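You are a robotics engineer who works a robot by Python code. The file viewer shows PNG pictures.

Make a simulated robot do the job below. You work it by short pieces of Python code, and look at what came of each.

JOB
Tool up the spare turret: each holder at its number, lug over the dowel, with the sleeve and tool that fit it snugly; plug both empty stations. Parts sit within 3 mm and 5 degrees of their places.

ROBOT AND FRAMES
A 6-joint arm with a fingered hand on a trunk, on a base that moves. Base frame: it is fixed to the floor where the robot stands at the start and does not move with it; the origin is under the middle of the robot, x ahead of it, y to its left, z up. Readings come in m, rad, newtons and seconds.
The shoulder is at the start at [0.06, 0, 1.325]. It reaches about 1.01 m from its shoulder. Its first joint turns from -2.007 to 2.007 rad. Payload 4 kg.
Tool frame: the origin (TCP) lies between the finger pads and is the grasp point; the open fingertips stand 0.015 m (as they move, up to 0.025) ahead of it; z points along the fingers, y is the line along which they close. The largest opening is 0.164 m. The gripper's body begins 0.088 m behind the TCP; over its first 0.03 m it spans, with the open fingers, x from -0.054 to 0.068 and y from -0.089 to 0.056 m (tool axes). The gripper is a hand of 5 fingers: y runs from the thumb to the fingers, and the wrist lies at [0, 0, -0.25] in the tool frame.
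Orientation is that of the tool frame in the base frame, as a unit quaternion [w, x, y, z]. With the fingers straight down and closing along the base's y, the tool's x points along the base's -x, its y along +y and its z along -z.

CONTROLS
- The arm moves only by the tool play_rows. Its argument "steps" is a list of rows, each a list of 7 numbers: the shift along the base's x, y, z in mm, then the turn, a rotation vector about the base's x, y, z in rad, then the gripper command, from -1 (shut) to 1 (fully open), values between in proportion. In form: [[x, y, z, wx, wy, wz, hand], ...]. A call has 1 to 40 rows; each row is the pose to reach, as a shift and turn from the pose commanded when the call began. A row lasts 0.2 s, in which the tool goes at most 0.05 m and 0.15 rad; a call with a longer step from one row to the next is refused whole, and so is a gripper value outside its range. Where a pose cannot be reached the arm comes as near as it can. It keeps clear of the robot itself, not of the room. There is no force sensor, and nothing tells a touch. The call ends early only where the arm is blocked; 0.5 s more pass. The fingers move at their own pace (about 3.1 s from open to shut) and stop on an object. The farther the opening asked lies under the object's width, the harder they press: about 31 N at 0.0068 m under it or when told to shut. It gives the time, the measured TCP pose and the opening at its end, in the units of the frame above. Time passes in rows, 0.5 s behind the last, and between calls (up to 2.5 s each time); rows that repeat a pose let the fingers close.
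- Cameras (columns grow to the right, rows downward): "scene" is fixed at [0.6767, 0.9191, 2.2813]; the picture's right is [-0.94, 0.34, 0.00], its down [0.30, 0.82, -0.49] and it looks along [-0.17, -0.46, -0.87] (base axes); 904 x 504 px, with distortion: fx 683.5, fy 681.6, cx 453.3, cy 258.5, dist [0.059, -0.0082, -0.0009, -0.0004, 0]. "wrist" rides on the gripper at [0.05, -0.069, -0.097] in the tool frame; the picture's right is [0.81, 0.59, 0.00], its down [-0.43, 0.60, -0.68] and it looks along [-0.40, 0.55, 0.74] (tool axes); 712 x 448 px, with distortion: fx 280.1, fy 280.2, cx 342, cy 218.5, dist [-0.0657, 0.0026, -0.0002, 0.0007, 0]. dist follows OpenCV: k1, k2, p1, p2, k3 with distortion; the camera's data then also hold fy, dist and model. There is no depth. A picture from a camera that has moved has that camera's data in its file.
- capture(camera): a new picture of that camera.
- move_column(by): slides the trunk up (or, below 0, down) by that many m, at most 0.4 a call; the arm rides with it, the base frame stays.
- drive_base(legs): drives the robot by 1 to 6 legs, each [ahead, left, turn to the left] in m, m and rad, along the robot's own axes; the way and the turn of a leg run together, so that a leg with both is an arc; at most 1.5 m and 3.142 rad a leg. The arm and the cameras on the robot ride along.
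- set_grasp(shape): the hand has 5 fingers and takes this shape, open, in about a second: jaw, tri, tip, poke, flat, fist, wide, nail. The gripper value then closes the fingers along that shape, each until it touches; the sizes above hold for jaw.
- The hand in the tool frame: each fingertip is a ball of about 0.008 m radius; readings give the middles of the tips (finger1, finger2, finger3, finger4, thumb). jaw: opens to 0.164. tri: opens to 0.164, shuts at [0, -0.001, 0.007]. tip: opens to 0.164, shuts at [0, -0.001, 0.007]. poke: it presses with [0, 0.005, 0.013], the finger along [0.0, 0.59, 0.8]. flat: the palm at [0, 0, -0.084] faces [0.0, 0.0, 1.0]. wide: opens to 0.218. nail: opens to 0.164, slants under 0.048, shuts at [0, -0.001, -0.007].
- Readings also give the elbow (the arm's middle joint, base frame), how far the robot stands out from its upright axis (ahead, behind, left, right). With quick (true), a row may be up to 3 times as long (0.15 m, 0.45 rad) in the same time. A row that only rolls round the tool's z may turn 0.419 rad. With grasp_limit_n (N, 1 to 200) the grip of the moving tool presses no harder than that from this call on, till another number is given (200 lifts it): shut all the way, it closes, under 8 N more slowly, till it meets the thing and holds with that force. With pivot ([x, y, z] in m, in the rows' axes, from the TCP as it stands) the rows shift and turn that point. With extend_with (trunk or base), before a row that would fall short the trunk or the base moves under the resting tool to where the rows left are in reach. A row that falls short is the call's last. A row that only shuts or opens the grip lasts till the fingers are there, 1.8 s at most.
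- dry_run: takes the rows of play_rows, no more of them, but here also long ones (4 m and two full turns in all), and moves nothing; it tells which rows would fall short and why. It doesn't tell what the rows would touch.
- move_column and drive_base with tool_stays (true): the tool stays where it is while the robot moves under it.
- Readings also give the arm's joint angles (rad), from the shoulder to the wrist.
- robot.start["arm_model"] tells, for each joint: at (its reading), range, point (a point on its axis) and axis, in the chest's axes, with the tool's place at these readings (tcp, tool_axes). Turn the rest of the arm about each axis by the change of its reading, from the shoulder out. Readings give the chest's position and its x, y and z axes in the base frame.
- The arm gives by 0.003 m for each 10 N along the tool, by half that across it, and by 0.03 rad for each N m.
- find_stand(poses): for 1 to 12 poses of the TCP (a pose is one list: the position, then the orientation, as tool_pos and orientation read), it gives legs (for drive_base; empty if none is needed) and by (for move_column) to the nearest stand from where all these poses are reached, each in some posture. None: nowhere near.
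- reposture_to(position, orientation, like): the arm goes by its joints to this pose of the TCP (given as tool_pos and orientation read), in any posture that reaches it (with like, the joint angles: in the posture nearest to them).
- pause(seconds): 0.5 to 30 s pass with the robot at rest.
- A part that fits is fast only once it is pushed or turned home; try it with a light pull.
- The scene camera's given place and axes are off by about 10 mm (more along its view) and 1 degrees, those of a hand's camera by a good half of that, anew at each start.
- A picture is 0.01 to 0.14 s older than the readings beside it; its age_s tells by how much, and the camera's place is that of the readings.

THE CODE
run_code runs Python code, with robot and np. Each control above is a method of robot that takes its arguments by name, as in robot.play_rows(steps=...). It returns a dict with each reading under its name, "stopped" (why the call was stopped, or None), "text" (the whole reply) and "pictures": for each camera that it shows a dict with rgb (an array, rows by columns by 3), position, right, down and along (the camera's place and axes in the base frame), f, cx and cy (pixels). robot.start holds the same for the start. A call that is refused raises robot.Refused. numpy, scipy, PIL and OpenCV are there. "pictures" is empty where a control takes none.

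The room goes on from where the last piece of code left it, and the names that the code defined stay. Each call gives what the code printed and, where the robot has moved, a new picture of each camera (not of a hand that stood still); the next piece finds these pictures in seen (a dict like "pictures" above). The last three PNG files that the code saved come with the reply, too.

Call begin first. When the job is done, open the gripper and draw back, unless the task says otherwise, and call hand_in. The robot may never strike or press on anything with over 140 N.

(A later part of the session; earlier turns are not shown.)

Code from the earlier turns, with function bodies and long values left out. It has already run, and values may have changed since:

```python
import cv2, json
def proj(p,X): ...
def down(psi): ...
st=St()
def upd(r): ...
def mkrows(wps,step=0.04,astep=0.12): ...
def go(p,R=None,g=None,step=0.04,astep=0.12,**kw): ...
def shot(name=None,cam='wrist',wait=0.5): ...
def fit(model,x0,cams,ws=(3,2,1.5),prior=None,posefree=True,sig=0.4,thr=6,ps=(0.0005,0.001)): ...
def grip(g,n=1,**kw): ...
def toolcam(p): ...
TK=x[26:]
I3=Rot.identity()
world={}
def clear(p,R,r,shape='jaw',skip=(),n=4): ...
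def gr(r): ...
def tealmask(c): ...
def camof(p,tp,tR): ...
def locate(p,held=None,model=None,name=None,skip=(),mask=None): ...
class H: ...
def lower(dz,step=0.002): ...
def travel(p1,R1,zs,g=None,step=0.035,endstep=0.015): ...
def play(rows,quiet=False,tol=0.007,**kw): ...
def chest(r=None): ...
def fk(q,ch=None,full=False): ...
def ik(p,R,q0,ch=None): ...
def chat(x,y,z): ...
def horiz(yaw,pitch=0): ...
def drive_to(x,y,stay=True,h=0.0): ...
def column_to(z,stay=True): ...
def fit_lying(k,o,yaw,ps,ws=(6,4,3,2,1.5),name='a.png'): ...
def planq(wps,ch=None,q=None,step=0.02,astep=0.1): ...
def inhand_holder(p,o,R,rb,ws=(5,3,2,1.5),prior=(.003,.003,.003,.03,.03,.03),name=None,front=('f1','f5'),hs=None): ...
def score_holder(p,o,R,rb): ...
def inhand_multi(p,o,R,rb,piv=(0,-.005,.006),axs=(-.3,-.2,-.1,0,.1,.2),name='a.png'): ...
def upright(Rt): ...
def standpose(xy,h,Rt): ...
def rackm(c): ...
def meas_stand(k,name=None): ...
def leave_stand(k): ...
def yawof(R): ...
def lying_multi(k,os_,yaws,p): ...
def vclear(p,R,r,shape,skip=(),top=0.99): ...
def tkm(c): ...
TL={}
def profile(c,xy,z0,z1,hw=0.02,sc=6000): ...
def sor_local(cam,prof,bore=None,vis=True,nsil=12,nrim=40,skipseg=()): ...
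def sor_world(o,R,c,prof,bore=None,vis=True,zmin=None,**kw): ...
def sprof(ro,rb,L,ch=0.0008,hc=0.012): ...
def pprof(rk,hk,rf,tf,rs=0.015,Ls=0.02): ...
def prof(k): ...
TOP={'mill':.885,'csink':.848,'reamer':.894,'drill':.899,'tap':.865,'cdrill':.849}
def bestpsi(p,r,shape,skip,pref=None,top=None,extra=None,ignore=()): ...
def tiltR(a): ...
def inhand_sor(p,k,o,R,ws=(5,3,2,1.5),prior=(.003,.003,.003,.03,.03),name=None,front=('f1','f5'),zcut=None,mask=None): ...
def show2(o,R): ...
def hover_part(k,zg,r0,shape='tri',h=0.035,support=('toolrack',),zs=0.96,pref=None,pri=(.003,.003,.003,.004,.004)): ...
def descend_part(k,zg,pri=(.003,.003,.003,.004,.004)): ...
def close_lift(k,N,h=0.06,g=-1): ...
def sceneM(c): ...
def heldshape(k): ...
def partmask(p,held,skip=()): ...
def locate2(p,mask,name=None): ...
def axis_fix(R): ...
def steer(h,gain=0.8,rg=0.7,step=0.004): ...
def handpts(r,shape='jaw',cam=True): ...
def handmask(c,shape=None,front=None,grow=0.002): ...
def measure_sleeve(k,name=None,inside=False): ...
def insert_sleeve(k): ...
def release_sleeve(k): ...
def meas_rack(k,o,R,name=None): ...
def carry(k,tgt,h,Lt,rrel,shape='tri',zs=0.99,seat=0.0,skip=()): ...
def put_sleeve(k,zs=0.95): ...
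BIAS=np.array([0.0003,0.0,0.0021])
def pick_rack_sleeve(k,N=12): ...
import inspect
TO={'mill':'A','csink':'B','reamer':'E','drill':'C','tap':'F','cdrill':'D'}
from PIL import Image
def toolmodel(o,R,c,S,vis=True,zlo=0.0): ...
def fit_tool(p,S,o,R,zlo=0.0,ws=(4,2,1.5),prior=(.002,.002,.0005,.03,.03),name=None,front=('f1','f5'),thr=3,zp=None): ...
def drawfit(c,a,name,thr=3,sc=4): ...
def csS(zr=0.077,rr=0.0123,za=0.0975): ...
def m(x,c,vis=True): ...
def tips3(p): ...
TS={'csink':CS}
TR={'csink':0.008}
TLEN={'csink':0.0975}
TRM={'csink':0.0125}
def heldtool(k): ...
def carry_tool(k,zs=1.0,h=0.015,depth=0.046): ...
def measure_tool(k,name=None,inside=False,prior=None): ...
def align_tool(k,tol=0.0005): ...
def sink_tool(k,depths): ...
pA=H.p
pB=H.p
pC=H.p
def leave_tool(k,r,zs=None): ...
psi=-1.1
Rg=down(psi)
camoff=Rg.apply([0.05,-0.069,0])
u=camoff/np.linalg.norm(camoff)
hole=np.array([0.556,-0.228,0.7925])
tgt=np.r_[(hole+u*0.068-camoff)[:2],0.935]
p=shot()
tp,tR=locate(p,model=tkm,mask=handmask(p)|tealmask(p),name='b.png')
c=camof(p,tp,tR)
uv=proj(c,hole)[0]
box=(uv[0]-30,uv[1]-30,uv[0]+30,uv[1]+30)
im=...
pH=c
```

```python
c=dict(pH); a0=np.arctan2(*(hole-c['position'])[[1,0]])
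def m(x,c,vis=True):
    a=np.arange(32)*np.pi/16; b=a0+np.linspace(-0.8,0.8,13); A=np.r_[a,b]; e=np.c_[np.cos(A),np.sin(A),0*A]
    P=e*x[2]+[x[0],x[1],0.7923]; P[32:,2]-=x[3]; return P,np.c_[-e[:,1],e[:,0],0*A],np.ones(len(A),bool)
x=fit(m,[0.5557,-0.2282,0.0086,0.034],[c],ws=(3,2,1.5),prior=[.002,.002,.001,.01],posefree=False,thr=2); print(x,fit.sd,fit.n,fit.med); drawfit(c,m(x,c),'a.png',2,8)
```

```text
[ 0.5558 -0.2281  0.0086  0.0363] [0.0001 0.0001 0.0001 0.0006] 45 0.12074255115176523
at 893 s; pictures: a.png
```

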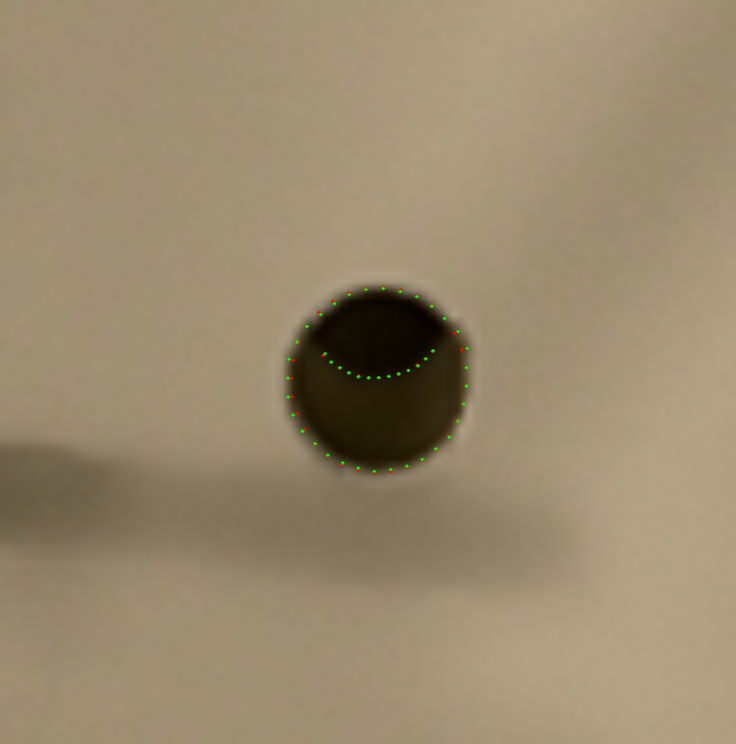

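```python
ZB=0.7563
for k in TL:
    if k!='csink': TR[k]=round(TL[k][2],3); TLEN[k]=TOP[k]-ZB
def botring(r): return (r-0.00005,0.001,1,1.2)
TS['cdrill']=dict(sil=[(0.00395,0.002,0.074)],rings=[botring(.004),(0.00395,0.0757,1,1.0)])
TS['tap']=dict(sil=[(0.00495,0.002,0.067),(0.0049,0.084,0.104)],rings=[botring(.005),(0.0049,0.0812,1,1.0),(0.0045,0.107,-1,0.9)])
TS['reamer']=dict(sil=[(0.00695,0.002,0.067),(0.0069,0.096,0.133)],rings=[botring(.007),(0.0069,0.0925,1,0.9),(0.0065,0.1365,-1,0.8)])
TS['drill']=dict(sil=[(0.00595,0.002,0.065)],rings=[botring(.006),(0.00595,0.0667,1,1.0)])
TS['mill']=dict(sil=[(0.00995,0.002,0.069)],rings=[botring(.01),(0.00995,0.0717,1,1.0)])
def see_rack_tool(k,name=None):
    p=shot(); H.p=p; tp,tR=locate(p,model=tkm,mask=handmask(p)|tealmask(p)); o=tR.inv().apply(np.r_[TL[k][:2],ZB]-tp); R=tR.inv()
    o2,R2=fit_tool(p,dict(sil=TS[k]['sil'],rings=[]),o,R,zlo=0.039,ws=(5,3,2,1.5),prior=(.0012,.0012,.00005,.003,.003),zp=0.06,front=None,name=name)
    print('  expected',((o+R.apply([0,0,.06]))*1000).round(2),H.fitinfo); H.oh,H.Rh=o2,R2; return o2+R2.apply([0,0,0.0635])
def reach_tool(k,zs=0.965,zt=0.0635,ignore=()):
    pg=np.r_[TL[k][:2],ZB+zt+.007]; r0=TR[k]+.008+.007
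    psi,v=bestpsi(pg,r0,'tri',(k,),top=0.96,ignore=ignore); Rg=down(psi); print(k,'psi',round(psi,2),v); assert v[0]>4
    travel(np.r_[pg[:2],TOP[k]+0.022]-BIAS,Rg,zs,gr(r0)); grip(gr(r0)); g=see_rack_tool(k); assert fit.n>12 and np.hypot(*g[:2])<0.004
    aim=np.array([0,0.001,0.007]); d=st.R.apply(g-aim); go(st.p+d+[0,0,.003],st.R,step=0.008,quiet=True); g=see_rack_tool(k); assert np.hypot(*g[:2])<0.004
    go(st.p+st.R.apply(g-aim),st.R,step=0.002,quiet=True); g=see_rack_tool(k,'a.png')
    # calibrate the heights of the rings with the tool standing upright
    c=toolcam(H.p); c['mask']=handmask(H.p,front=('f1','f5'),grow=0.0005); S=TS[k]; rg=S['rings'][1:]
    def mk(x): return dict(sil=S['sil'],rings=[S['rings'][0]]+[(r[0],z,r[2],r[3]) for r,z in zip(rg,x)])
    def m(x,c,vis=True): return toolmodel(H.oh,H.Rh,c,mk(x),vis,0.039)
    x=fit(m,[r[1] for r in rg],[c],ws=(5,3,2,1.5),prior=[.003]*len(rg),posefree=False,thr=3); print('  rings',x,fit.sd); H.S=mk(x); drawfit(c,m(x,c),'a.png')
reach_tool('cdrill')
```

```text
cdrill psi -1.08 (15.3, 'tap', 'f4t')
  located: vs prior [ 0.33 -0.4   0.26] vs cmd [1.26 0.01 2.5 ] rot vs cmd [-2.1  4.8 -2.9] n 45 med 0.1
  expected [ 0.42 -0.57 55.11] grip [ 0.76 -0.69 55.11] bottom [  0.61  -0.47 115.11] axis [ 2.6 -3.6] med 0.22 n 32
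  located: vs prior [ 0.26 -0.68  0.04] vs cmd [ 0.8  -0.43  2.19] rot vs cmd [-3.4  4.7 -2.2] n 29 med 0.13
  expected [-0.15  1.54 13.18] grip [-0.3   2.44 13.18] bottom [-0.19  2.84 73.18] axis [-1.9 -6.7] med 0.21 n 29
  located: vs prior [ 0.42 -0.14 -0.82] vs cmd [ 0.17 -0.41  2.64] rot vs cmd [-2.   5.4 -3. ] n 29 med 0.16
  expected [-0.17  0.65 10.95] grip [-0.05  0.72 10.95] bottom [-0.06  1.09 70.94] axis [ 0.2 -6.2] med 0.39 n 28
  rings [0.077] [0.0001]
at 900 s; pictures: scene, wrist, a.png
```

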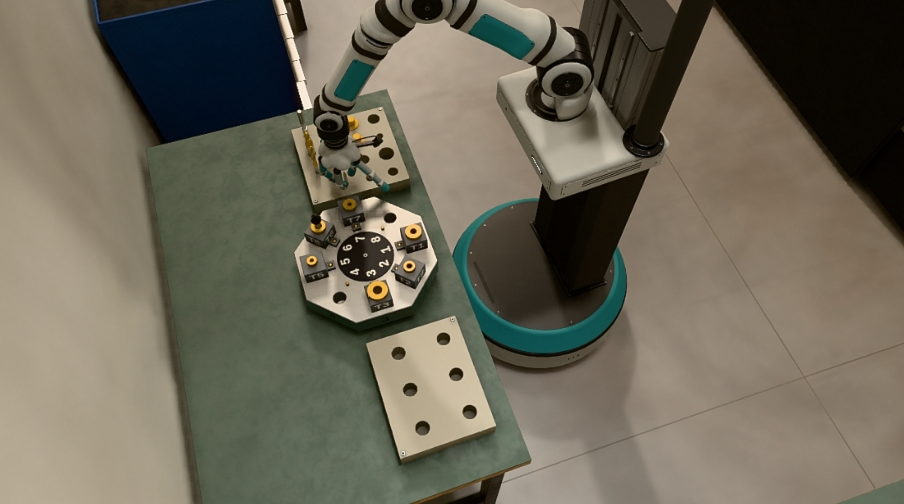

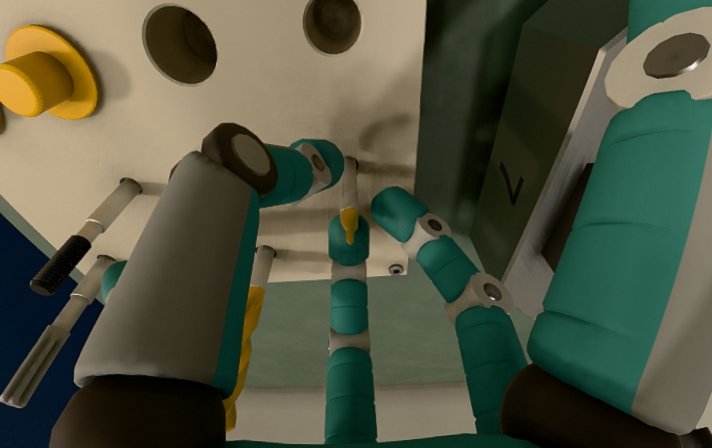

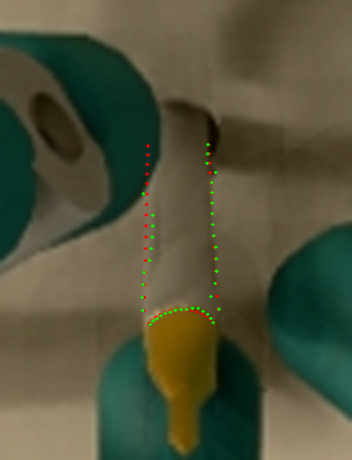

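```python
def calib_more(k,S,ws=(3,2,1.5)):
    c=toolcam(H.p); c['mask']=handmask(H.p,front=('f1','f5'),grow=0.0005); rg=S['rings'][1:]; sl=S['sil'][1:]; n=len(rg)
    def mk(x): return dict(sil=[S['sil'][0]]+[(r,s[1],s[2]) for s,r in zip(sl,x[n:])],rings=[S['rings'][0]]+[(r[0],z,r[2],r[3]) for r,z in zip(rg,x)])
    def m(x,c,vis=True): return toolmodel(H.oh,H.Rh,c,mk(x),vis,0.039)
    x=fit(m,[r[1] for r in rg]+[s[0] for s in sl],[c],ws=ws,prior=[.003]*n+[.0005]*len(sl),posefree=False,thr=3); print('  shape',x,fit.sd); drawfit(c,m(x,c),'c.png'); return mk(x)
S=dict(sil=H.S['sil']+[(0.0016,0.0865,0.091)],rings=H.S['rings']+[(0.0009,0.0925,-1,0.5)])
TS['cdrill']=calib_more('cdrill',S)
def close_tool(k,N=16):
    S=TS[k]; grip(-1,4,grasp_limit_n=5); grip(-1,3,grasp_limit_n=N); p=shot(); o1,R1=fit_tool(p,S,H.oh,H.Rh,zlo=0.039,prior=(.002,.002,.0004,.02,.02),name='a.png'); print(H.fitinfo,p['gap'],tips3(p),(st.mp-st.p)*1000)
    pc=st.p.copy(); play(mkrows([(pc+[0,0,.009],None,None,0.003),(pc+[0,0,.034],None,None,0.005)]),quiet=True); p=shot(); o1,R1=fit_tool(p,S,o1,R1,zlo=0.006,prior=(.001,.001,.0004,.02,.02)); print(H.fitinfo,p['gap'],tips3(p),(st.mp-st.p)*1000)
    lower(-.02,0.005); p=shot(); H.oh,H.Rh=fit_tool(p,S,o1,R1,ws=(5,3,2,1.5),prior=(.001,.001,.0003,.03,.03),name='b.png'); print(H.fitinfo,p['gap'],tips3(p),(st.mp-st.p)*1000); H.ref=(H.oh,H.Rh); H.p=p
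close_tool('cdrill')
```

```text
shape [0.077  0.0926 0.0014] [0.0001 0.0001 0.0001]
grip [0.05 0.47 6.51] bottom [ 2.03 -1.88 70.38] axis [-30.9  36.8] med 0.37 n 45 0.0028 [[6.7, 7.0, 6.7], [-6.5, 8.0, 7.4], [-1.0, -9.6, 6.6]] [0.7853 0.74   3.0859]
grip [0.14 0.19 6.91] bottom [ 2.   -2.83 70.19] axis [-29.3  47.7] med 0.39 n 70 0.0026 [[6.7, 7.0, 6.7], [-6.5, 8.0, 7.4], [-1.0, -9.6, 6.6]] [0.3853 0.64   1.5859]
grip [-0.12  0.62  6.94] bottom [ 0.88 -1.12 70.1 ] axis [-15.9  27.6] med 0.16 n 88 0.0026 [[6.7, 7.0, 6.7], [-6.5, 8.0, 7.4], [-1.0, -9.6, 6.6]] [-0.4147  0.44    1.8859]
at 908 s; pictures: scene, wrist, c.png, a.png, b.png
```

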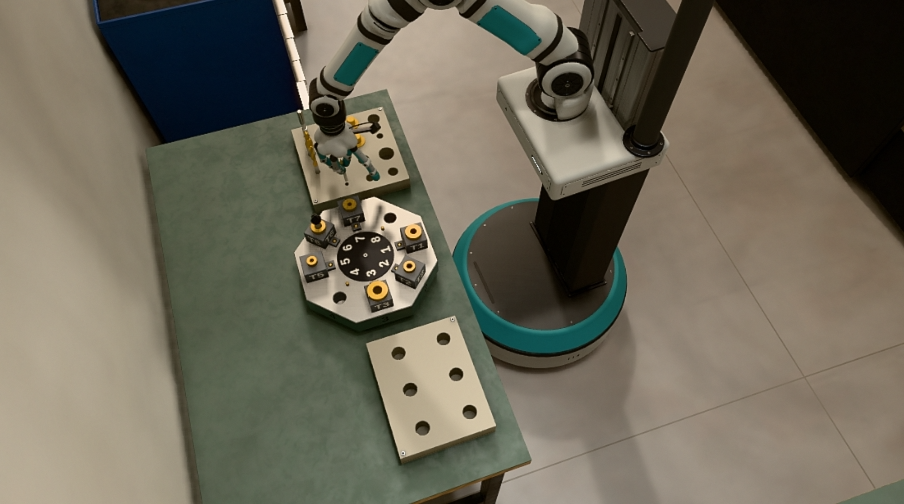

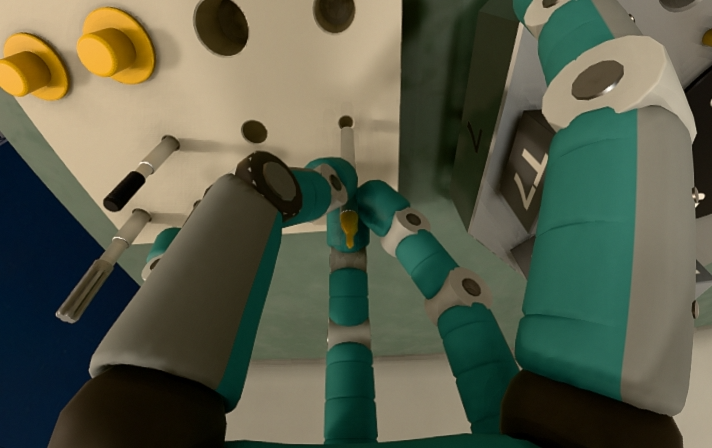

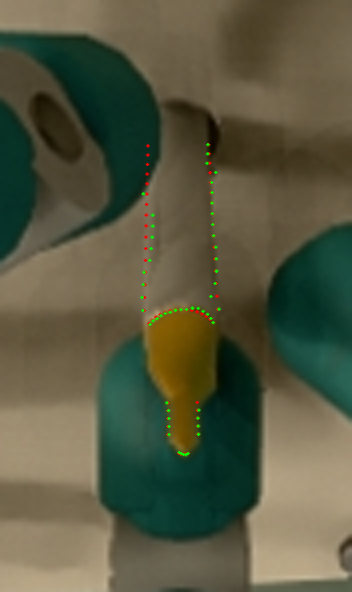

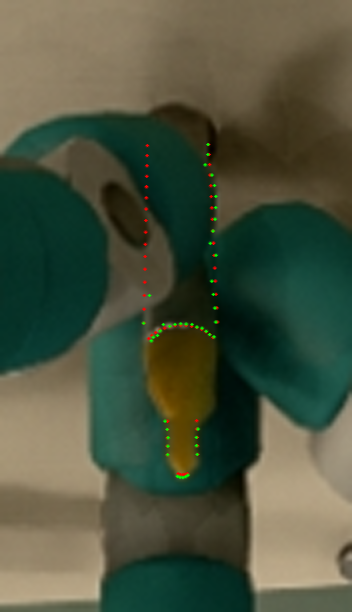

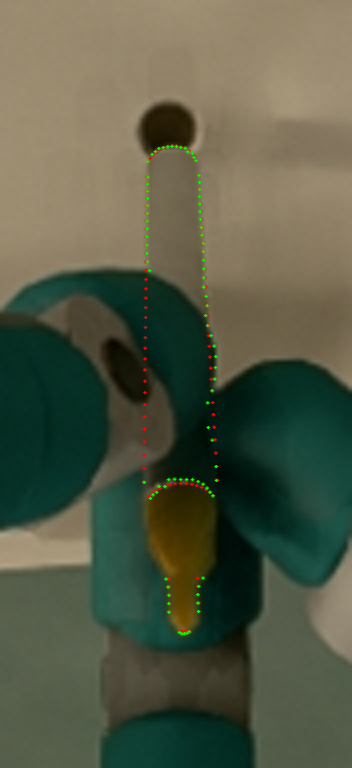

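```python
def ztravel(L,skip=()): return max(v[1][2] for k,v in world.items() if v[0]=='cyl' and k not in skip)+0.02+L
carry_tool('cdrill',zs=ztravel(0.071,('cdrill',)),depth=0.052); measure_tool('cdrill','b.png'); align_tool('cdrill')
```

```text
place psi -1.05 (25.0, 'T6', 'f4s')
  grip [-0.31  0.49  6.96] bottom [ 0.99 -1.53 70.01] axis [-20.6  31.9] med 0.33 n 82 
    tip err [-1.6   0.26 13.68] axis [ 9.4 -8.4] | push 2.3 | sleeve [ 0.  -0.2  0.1] med 0.32 n 73 loc n 220 med 0.27 dp [ 0.3 -0.1 -0. ] gap 0.0026
  grip [-0.28  0.46  6.96] bottom [ 1.02 -1.46 69.93] axis [-20.6  30.5] med 0.28 n 81 
    tip err [0.69 0.08 4.7 ] axis [ 1.4 -4.6] | push 2.1 | sleeve [-0.1 -0.1  0.1] med 0.31 n 78 loc n 209 med 0.29 dp [-0.6 -0.2 -0.2] gap 0.0026
  grip [-0.45  0.5   6.98] bottom [ 0.96 -1.14 69.96] axis [-22.3  26. ] med 0.34 n 82 
    tip err [ 0.03 -0.63  2.68] axis [3.2 1.4] | push 2.7 | sleeve [-0.2 -0.2  0.1] med 0.32 n 72 loc n 209 med 0.28 dp [-0.7 -1.  -0.3] gap 0.0026
  grip [-0.48  0.52  6.99] bottom [ 0.91 -1.12 69.96] axis [-22.1  25.9] med 0.35 n 80 
    tip err [ 0.14 -0.66  2.69] axis [2.9 1.5] | push 2.4 | sleeve [-0.2 -0.2  0.1] med 0.30 n 72 loc n 208 med 0.28 dp [-0.7 -1.1 -0.3] gap 0.0026
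  grip [-0.39  0.43  6.98] bottom [ 1.02 -1.24 69.95] axis [-22.4  26.5] med 0.32 n 81 
    tip err [0.44 0.18 3.86] axis [-3.3  1.1] | push 4.4 | sleeve [-0.2 -0.1  0.1] med 0.33 n 72 loc n 217 med 0.30 dp [-0.8 -0.9 -1.1] gap 0.0026
at 920 s; pictures: scene, wrist, b.png, a.png
```

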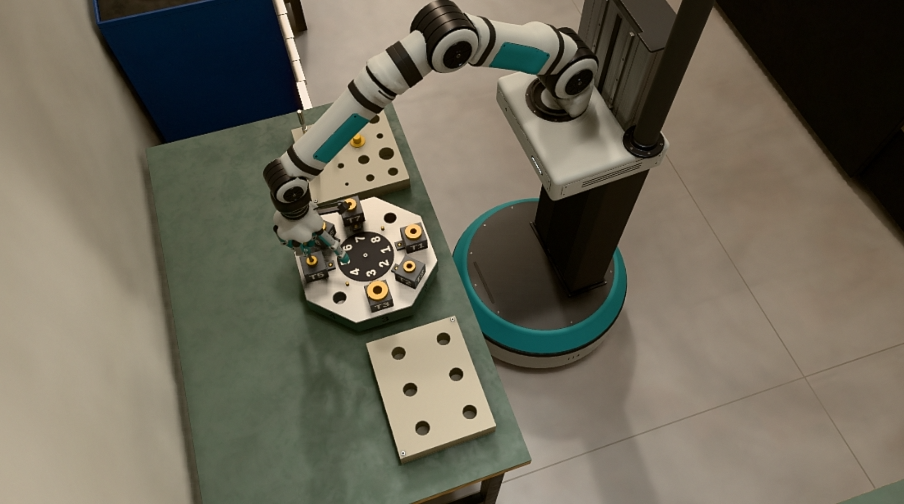

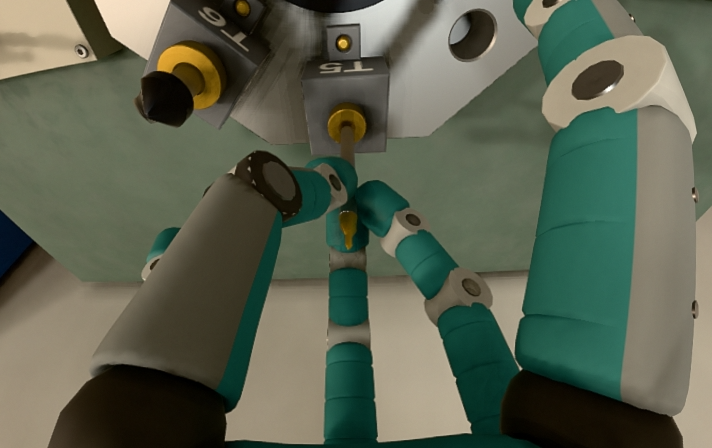

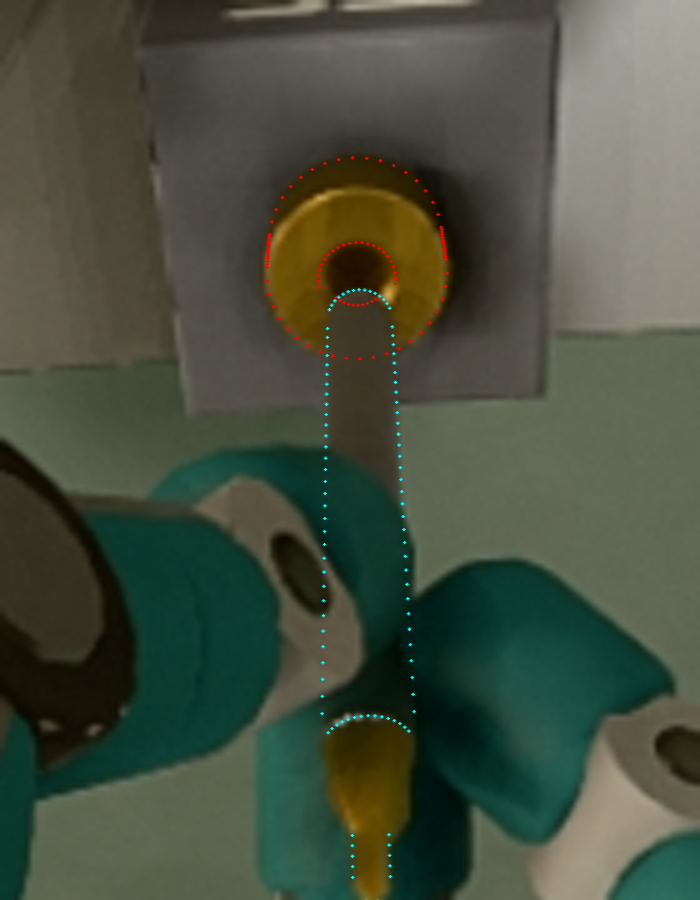

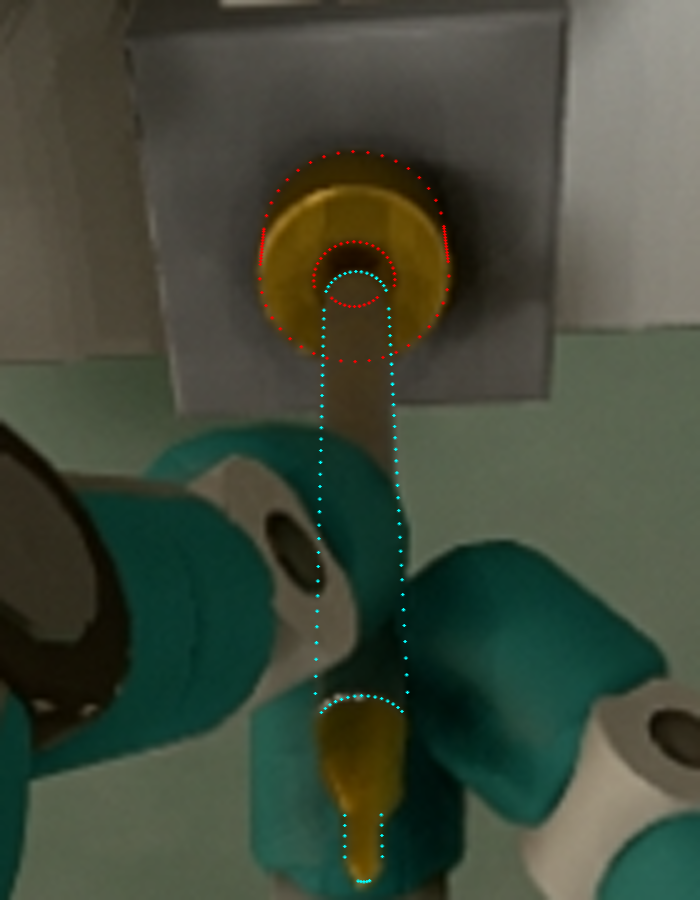

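```python
H.ref=(H.oh,H.Rh); steer(.0022,0.5,0.0,step=0.0015); measure_tool('cdrill','b.png')
if np.hypot(*(H.tip-H.tgt)[:2])<0.0009:
    H.ref=(H.oh,H.Rh); lower(H.tip[2]-H.tgt[2]+.005,0.0012); measure_tool('cdrill','a.png',True)
```

```text
grip [ 0.06 -0.23  7.03] bottom [ 2.37 -2.76 69.89] axis [-36.7  40.3] med 0.40 n 86 
    tip err [-2.33  0.67  1.61] axis [15.5 -4.8] | push 2.1 | sleeve [-0.2 -0.2  0.1] med 0.25 n 58 loc n 211 med 0.25 dp [-0.5 -0.7 -0.4] gap 0.0038
at 921 s; pictures: scene, wrist, b.png
```

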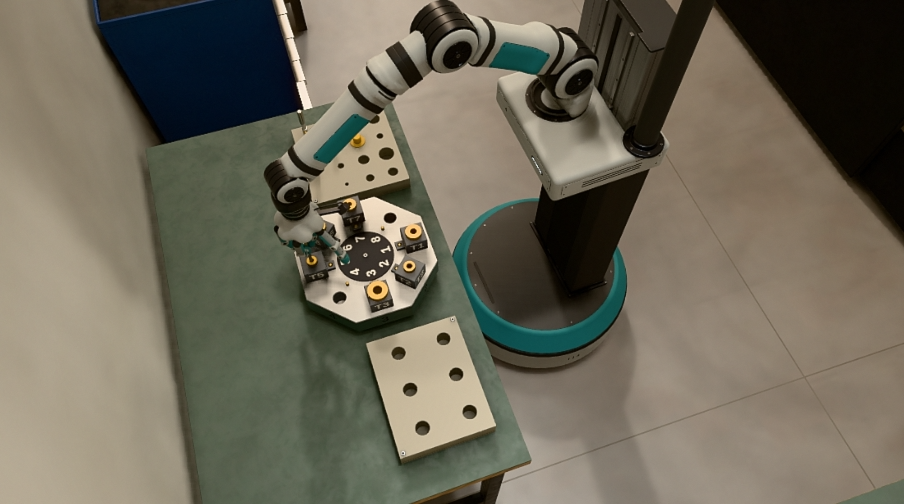

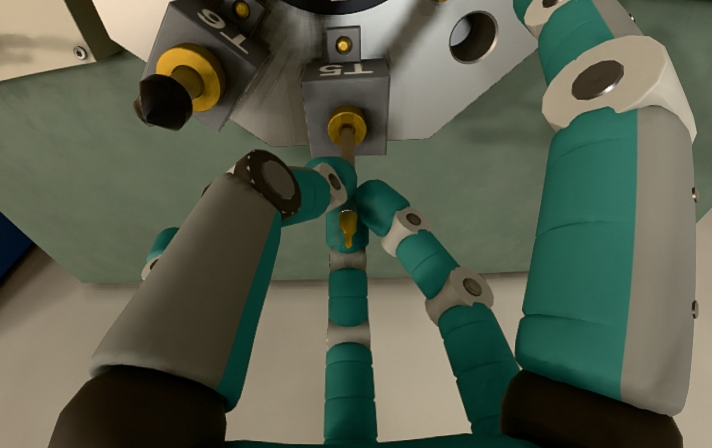

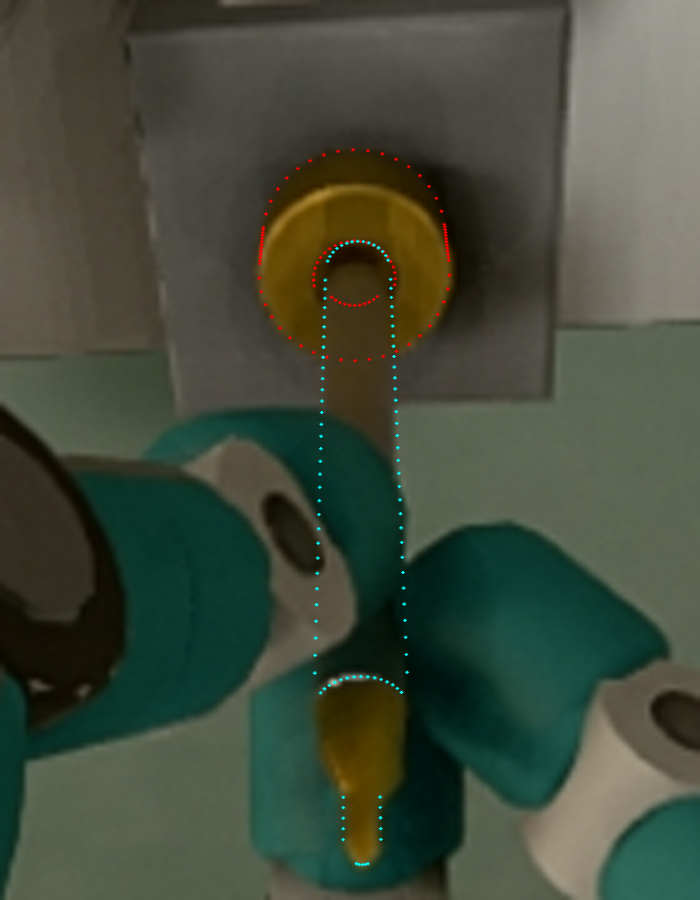

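```python
src=inspect.getsource(measure_tool).replace("ws=(4,2,1.5),prior=prior or (.0007,.0007,.0002,.03,.03))","ws=(4,2,1.5) if dep<-0.008 else (1.5,1.5),prior=prior or (.0007,.0007,.0002,.03,.03))").replace("ws=(3,2,1.5),prior=prior or (.0007,.0007,.0004","ws=(2,1.5),prior=prior or (.0007,.0007,.0004")
exec(src); MT_SRC=src
measure_tool('cdrill','b.png')
if np.hypot(*(H.tip-H.tgt)[:2])<0.0009:
    H.ref=(H.oh,H.Rh); lower(H.tip[2]-H.tgt[2]+.005,0.0012); measure_tool('cdrill','a.png',True)
```

```text
grip [-0.39  0.26  6.97] bottom [ 0.72  0.14 69.91] axis [-17.5   1.9] med 0.35 n 81 
    tip err [1.   0.61 1.72] axis [-27.3  -7.2] | push 2.1 | sleeve [-0.1 -0.2  0.1] med 0.29 n 74 loc n 213 med 0.24 dp [-0.5 -0.7 -0.3] gap 0.0037
at 921 s; pictures: scene, wrist, b.png
```

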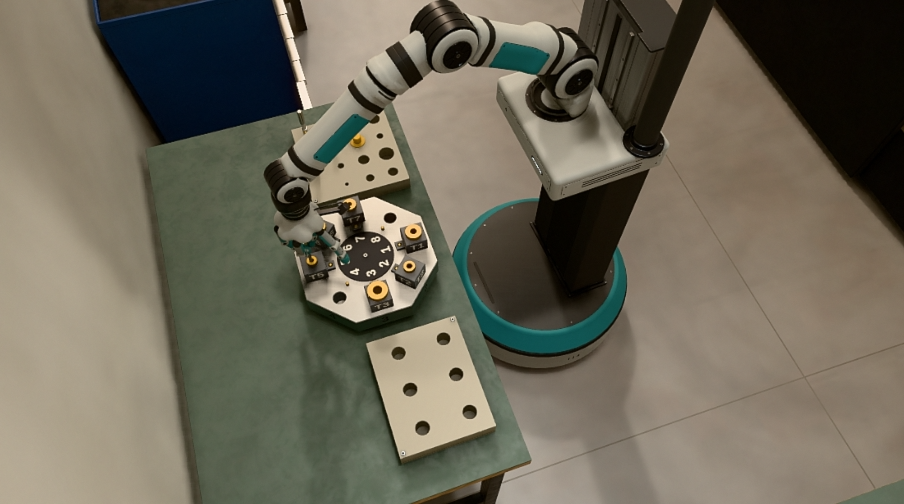

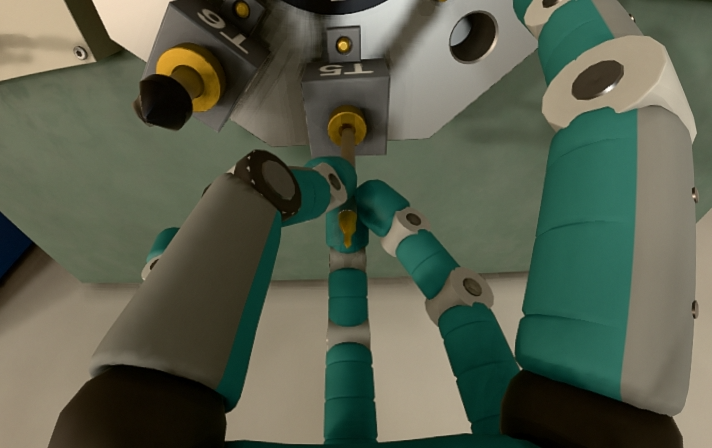

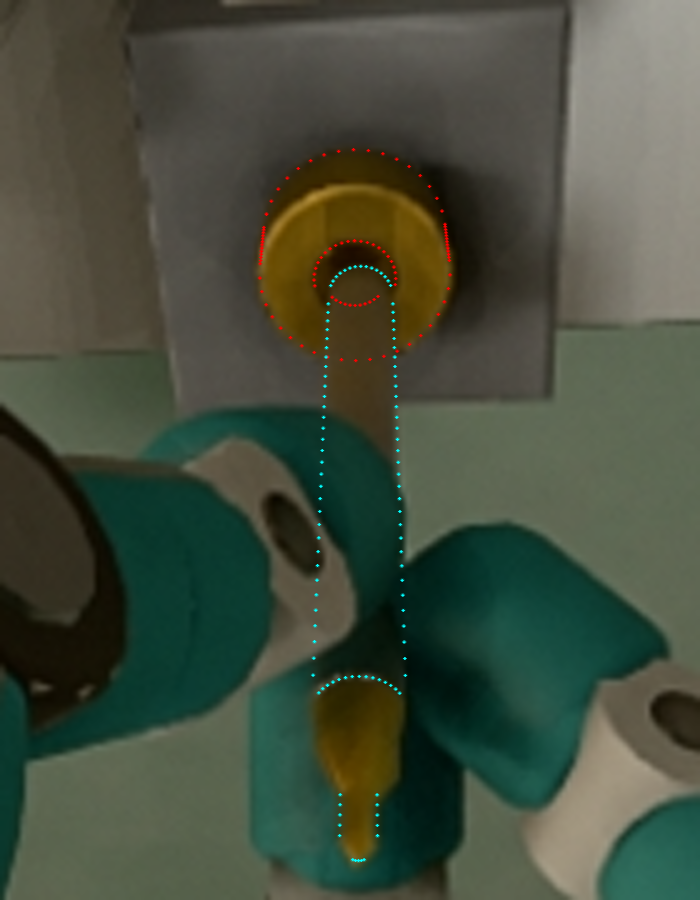

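```python
ps=[]
for i in range(3):
    H.ref=(H.oh,H.Rh); upd(robot.pause(seconds=1.0)); measure_tool('cdrill','b.png'); ps.append(H.p); print(tips3(H.p))
Image.fromarray(np.hstack([cv2.resize(q['rgb'][100:260,320:376],None,fx=6,fy=6,interpolation=cv2.INTER_CUBIC) for q in ps])).save('a.png')
```

```text
grip [-0.37  0.23  6.93] bottom [ 0.73 -0.38 69.83] axis [-17.5   9.8] med 0.33 n 82 
    tip err [0.52 0.37 1.8 ] axis [-20.6  -3.4] | push 2.1 | sleeve [-0.1 -0.2  0.1] med 0.29 n 76 loc n 214 med 0.27 dp [-0.5 -0.7 -0.3] gap 0.0041
[[4.9, 7.5, 6.2], [-5.7, 6.4, 6.2], [-1.0, -9.6, 6.6]]
  grip [-0.36  0.24  6.92] bottom [ 0.78 -0.51 69.73] axis [-18.2  12. ] med 0.38 n 83 
    tip err [0.37 0.34 1.88] axis [-18.3  -2.8] | push 2.1 | sleeve [-0.1 -0.2  0.1] med 0.30 n 76 loc n 213 med 0.24 dp [-0.5 -0.7 -0.3] gap 0.0043
[[4.9, 7.5, 6.2], [-5.7, 6.4, 6.2], [-1.0, -9.6, 6.6]]
  grip [-0.38  0.3   6.95] bottom [ 0.71 -0.49 69.67] axis [-17.3  12.7] med 0.38 n 84 
    tip err [0.41 0.31 1.96] axis [-18.1  -1.7] | push 2.1 | sleeve [-0.1 -0.2  0.1] med 0.30 n 75 loc n 211 med 0.26 dp [-0.5 -0.7 -0.3] gap 0.0043
[[4.9, 7.5, 6.2], [-5.7, 6.4, 6.2], [-1.0, -9.6, 6.6]]
at 926 s; pictures: scene, wrist, b.png, a.png
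```

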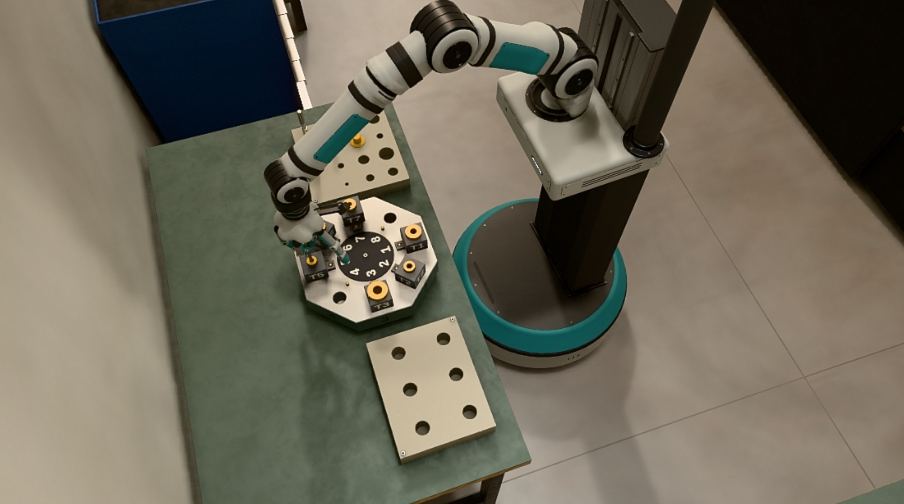

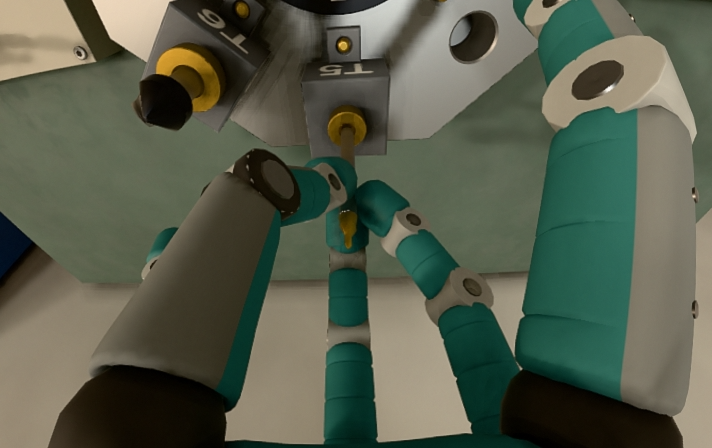

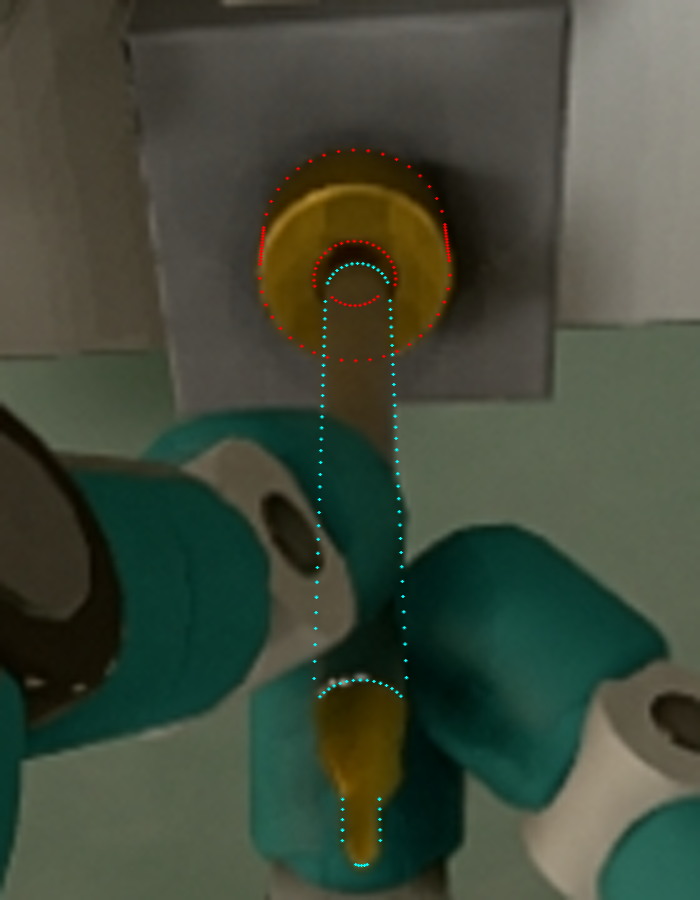

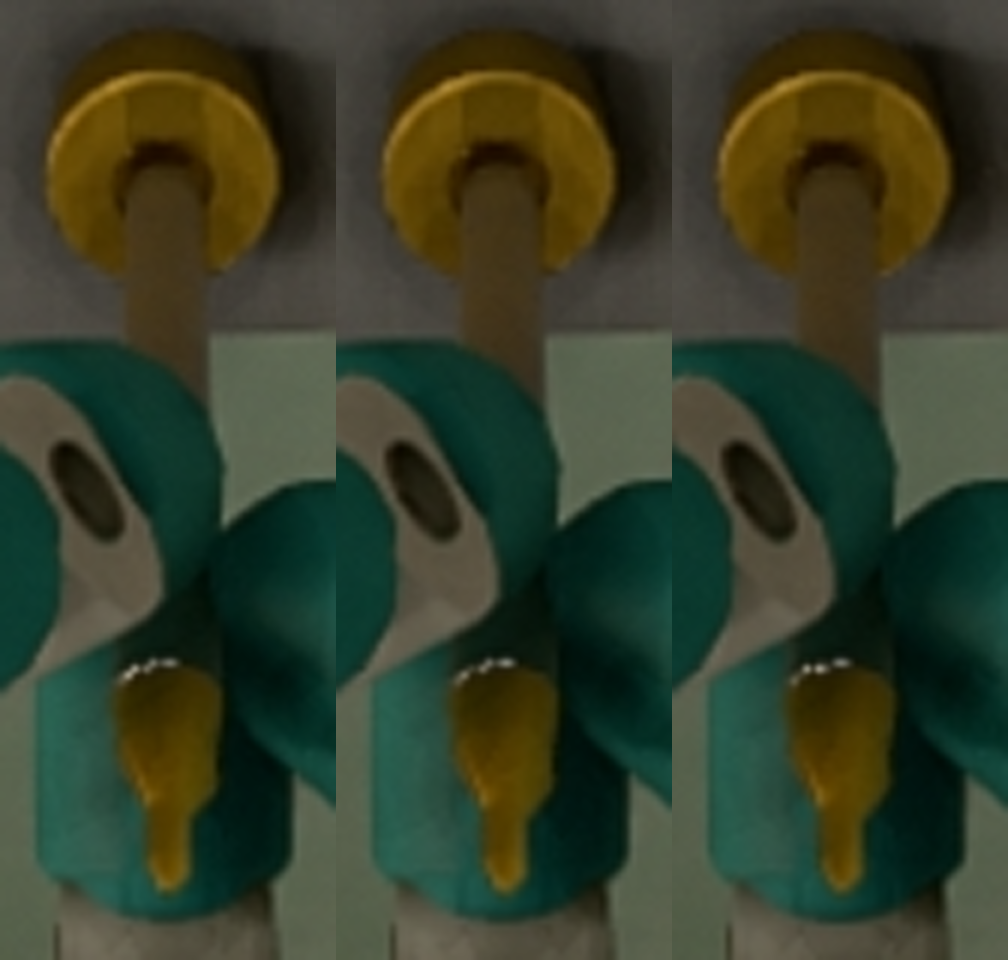

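```python
H.ref=(H.oh,H.Rh); go(st.p+[-0.0002,-0.0002,-0.007],st.R,step=0.0012,quiet=True); measure_tool('cdrill','a.png',True); print(tips3(H.p))
```

```text
grip [-0.3   0.08  6.71] bottom [ 1.06 -0.78 69.36] axis [-21.7  13.9] med 0.39 n 67 
    tip err [-0.33 -0.04 -4.9 ] axis [-14.1  -5.4] | push 1.9 | sleeve [-0.3 -0.2  0.1] med 0.34 n 57 loc n 206 med 0.23 dp [-0.9 -0.8 -0.5] gap 0.0039
[[4.8, 6.4, 6.0], [-5.7, 6.4, 6.2], [-1.0, -9.6, 6.6]]
at 928 s; pictures: scene, wrist, a.png
```

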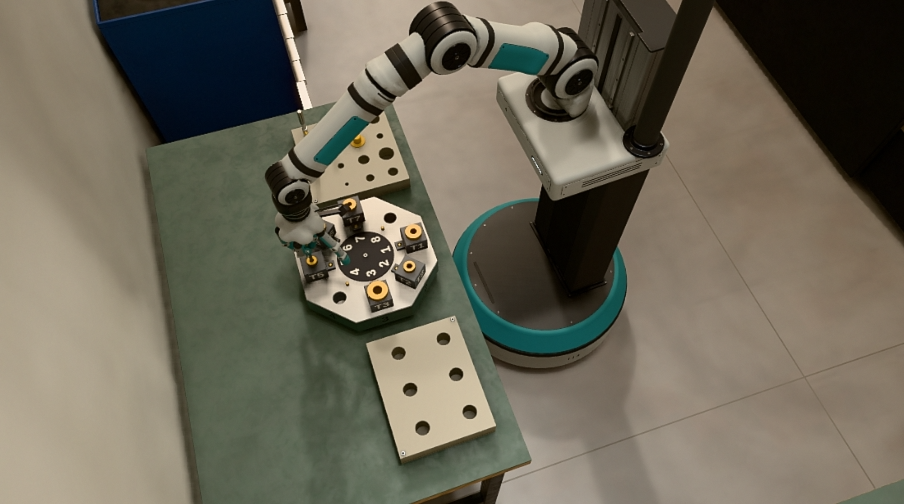

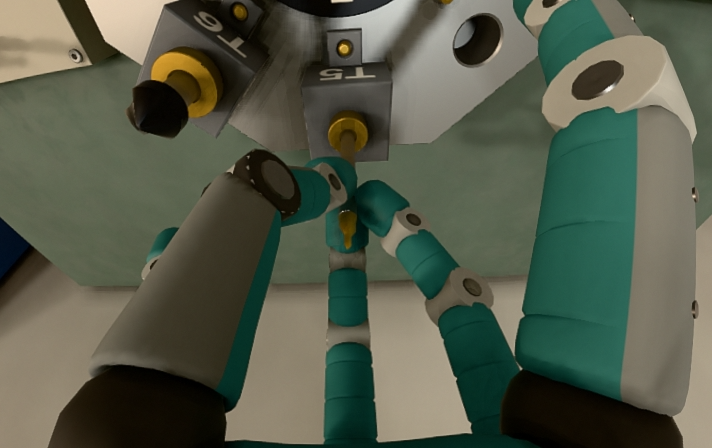

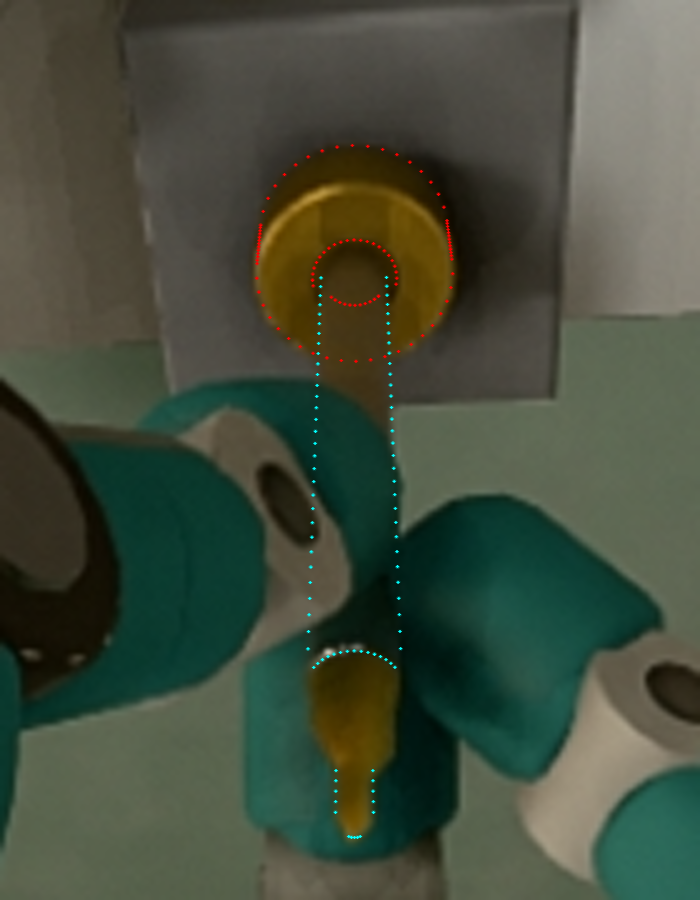

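```python
def centre_grip(gain=0.7):
    g=H.tip+H.R.apply([0,0,H.oh[2]-0.007]); e=(H.tgt-g)*[gain,gain,0]; print('  centre by',(e*1000).round(2)); go(st.p+e-[0,0,.003],st.R,step=0.0015,quiet=True)
centre_grip(); H.ref=(H.oh,H.Rh); measure_tool('cdrill',None,True)
sink_tool('cdrill',[.018,.034,.046,.050,.0525])
```

```text
centre by [ 0.84  0.27 -0.  ]
  grip [ 0.02 -0.23  6.71] bottom [ 1.56 -1.33 69.04] axis [-24.7  17.5] med 0.36 n 63 
    tip err [-0.09  0.48 -7.03] axis [-9.6 -6.5] | push 2.2 | sleeve [-0.3 -0.2  0.1] med 0.34 n 57 loc n 207 med 0.28 dp [-0.7 -0.5 -0.4] gap 0.0039
  grip [-0.02 -0.02  6.53] bottom [ 1.14 -1.4  68.86] axis [-18.5  22.1] med 0.44 n 51 
    tip err [  0.28  -0.02 -18.33] axis [-9.   1.4] | push 1.9 | sleeve [-0.3 -0.1  0.1] med 0.39 n 51 loc n 202 med 0.27 dp [-1.  -1.  -0.7] gap 0.0036
   asked 18.0 got 18.3
  grip [ 0.08 -0.03  6.78] bottom [ 1.48 -1.09 69.12] axis [-22.4  17. ] med 0.45 n 39 
    tip err [ -0.1    0.13 -35.05] axis [-12.7  -4.1] | push 0.5 | sleeve [-0.1  0.2  0.1] med 0.48 n 29 loc n 188 med 0.26 dp [-0.5 -1.   0.1] gap 0.0043
   asked 34.0 got 35.0
  grip [0.22 0.07 6.66] bottom [ 1.75 -1.   68.99] axis [-24.5  17.2] med 0.35 n 38 
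    tip err [ -0.51   1.   -46.24] axis [-10.7  -6. ] | push 2.6 | sleeve [-0.2 -0.1  0. ] med 0.18 n 23 loc n 183 med 0.28 dp [-1.5 -1.  -0.9] gap 0.0043
   asked 46.0 got 46.2
  grip [-0.13  0.45  6.89] bottom [ 1.23 -0.5  69.23] axis [-21.9  15.2] med 0.21 n 32 
    tip err [  0.92   0.57 -48.64] axis [-13.7  -4.7] | push 4.2 | sleeve [-0.2 -0.1 -0. ] med 0.15 n 20 loc n 184 med 0.26 dp [-0.1 -1.2  0.1] gap 0.0044
   asked 50.0 got 48.6
  grip [-0.44  0.62  6.79] bottom [ 0.75 -0.48 69.13] axis [-19.2  17.6] med 0.42 n 30 
    tip err [  1.27   0.26 -48.92] axis [-14.4  -1.9] | push 6.3 | sleeve [-0.2  0.   0. ] med 0.22 n 21 loc n 186 med 0.27 dp [-0.1 -1.2  0.1] gap 0.0042
   asked 52.5 got 48.9
at 940 s; pictures: scene, wrist, a.png
```

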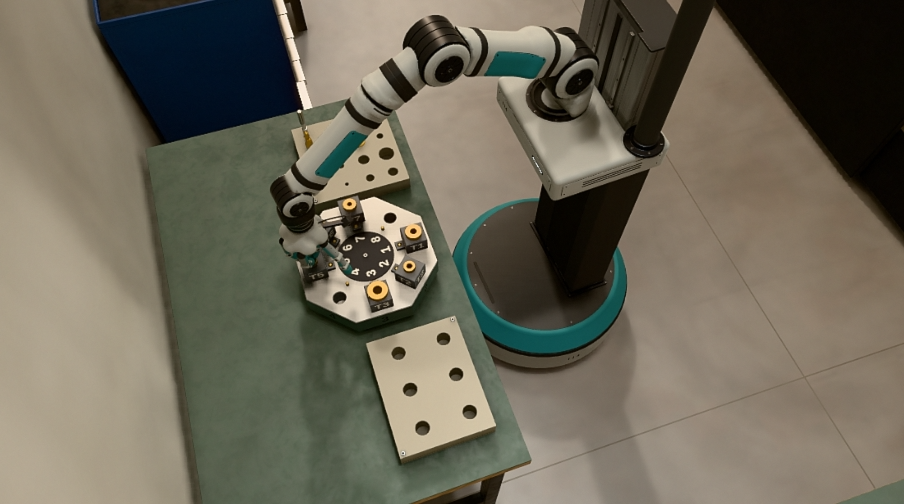

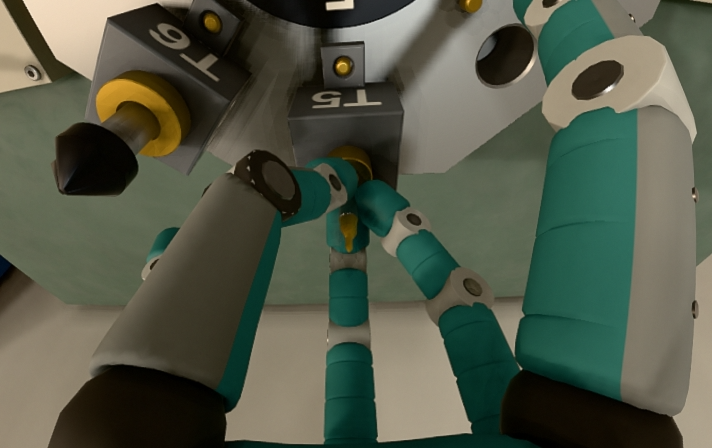

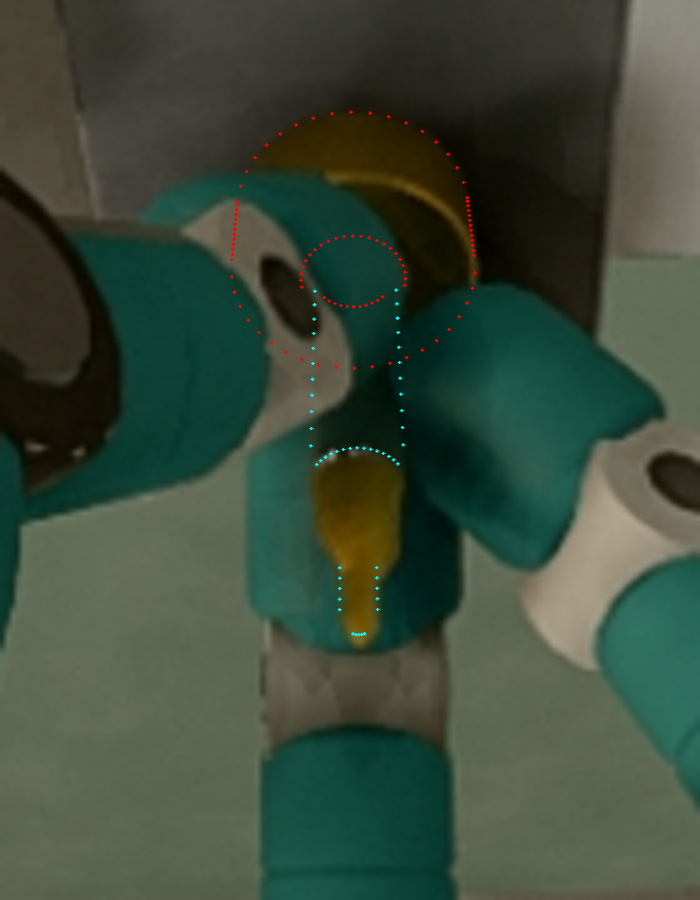

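```python
pA=H.p; lower(-.0025,.001); measure_tool('cdrill',None,True); pB=H.p; zb=H.tip[2]
grip(gr(0.019),2); measure_tool('cdrill',None,True,prior=(.0007,.0007,.004,.004,.004)); pC=H.p
Image.fromarray(np.hstack([cv2.resize(q['rgb'][120:290,300:410],None,fx=4,fy=4,interpolation=cv2.INTER_CUBIC) for q in (pA,pB,pC)])).save('a.png')
```

```text
grip [-0.2   0.55  7.  ] bottom [ 1.16 -0.33 69.34] axis [-21.8  14.1] med 0.25 n 31 
    tip err [  0.86   0.37 -48.85] axis [-15.3  -5.7] | push 4.2 | sleeve [-0.2  0.1  0. ] med 0.20 n 20 loc n 183 med 0.31 dp [-0.1 -1.2  0.1] gap 0.0042
  grip [-0.46  0.11  6.04] bottom [ 0.62 -0.95 68.38] axis [-17.3  17. ] med 0.22 n 29 
    tip err [ -0.27  -0.2  -49.69] axis [-14.    0.6] | push 1.3 | sleeve [0.3 0.2 0. ] med 0.30 n 24 loc n 152 med 0.30 dp [-0.2 -0.9 -0.6] gap 0.0236
at 944 s; pictures: scene, wrist, a.png
```

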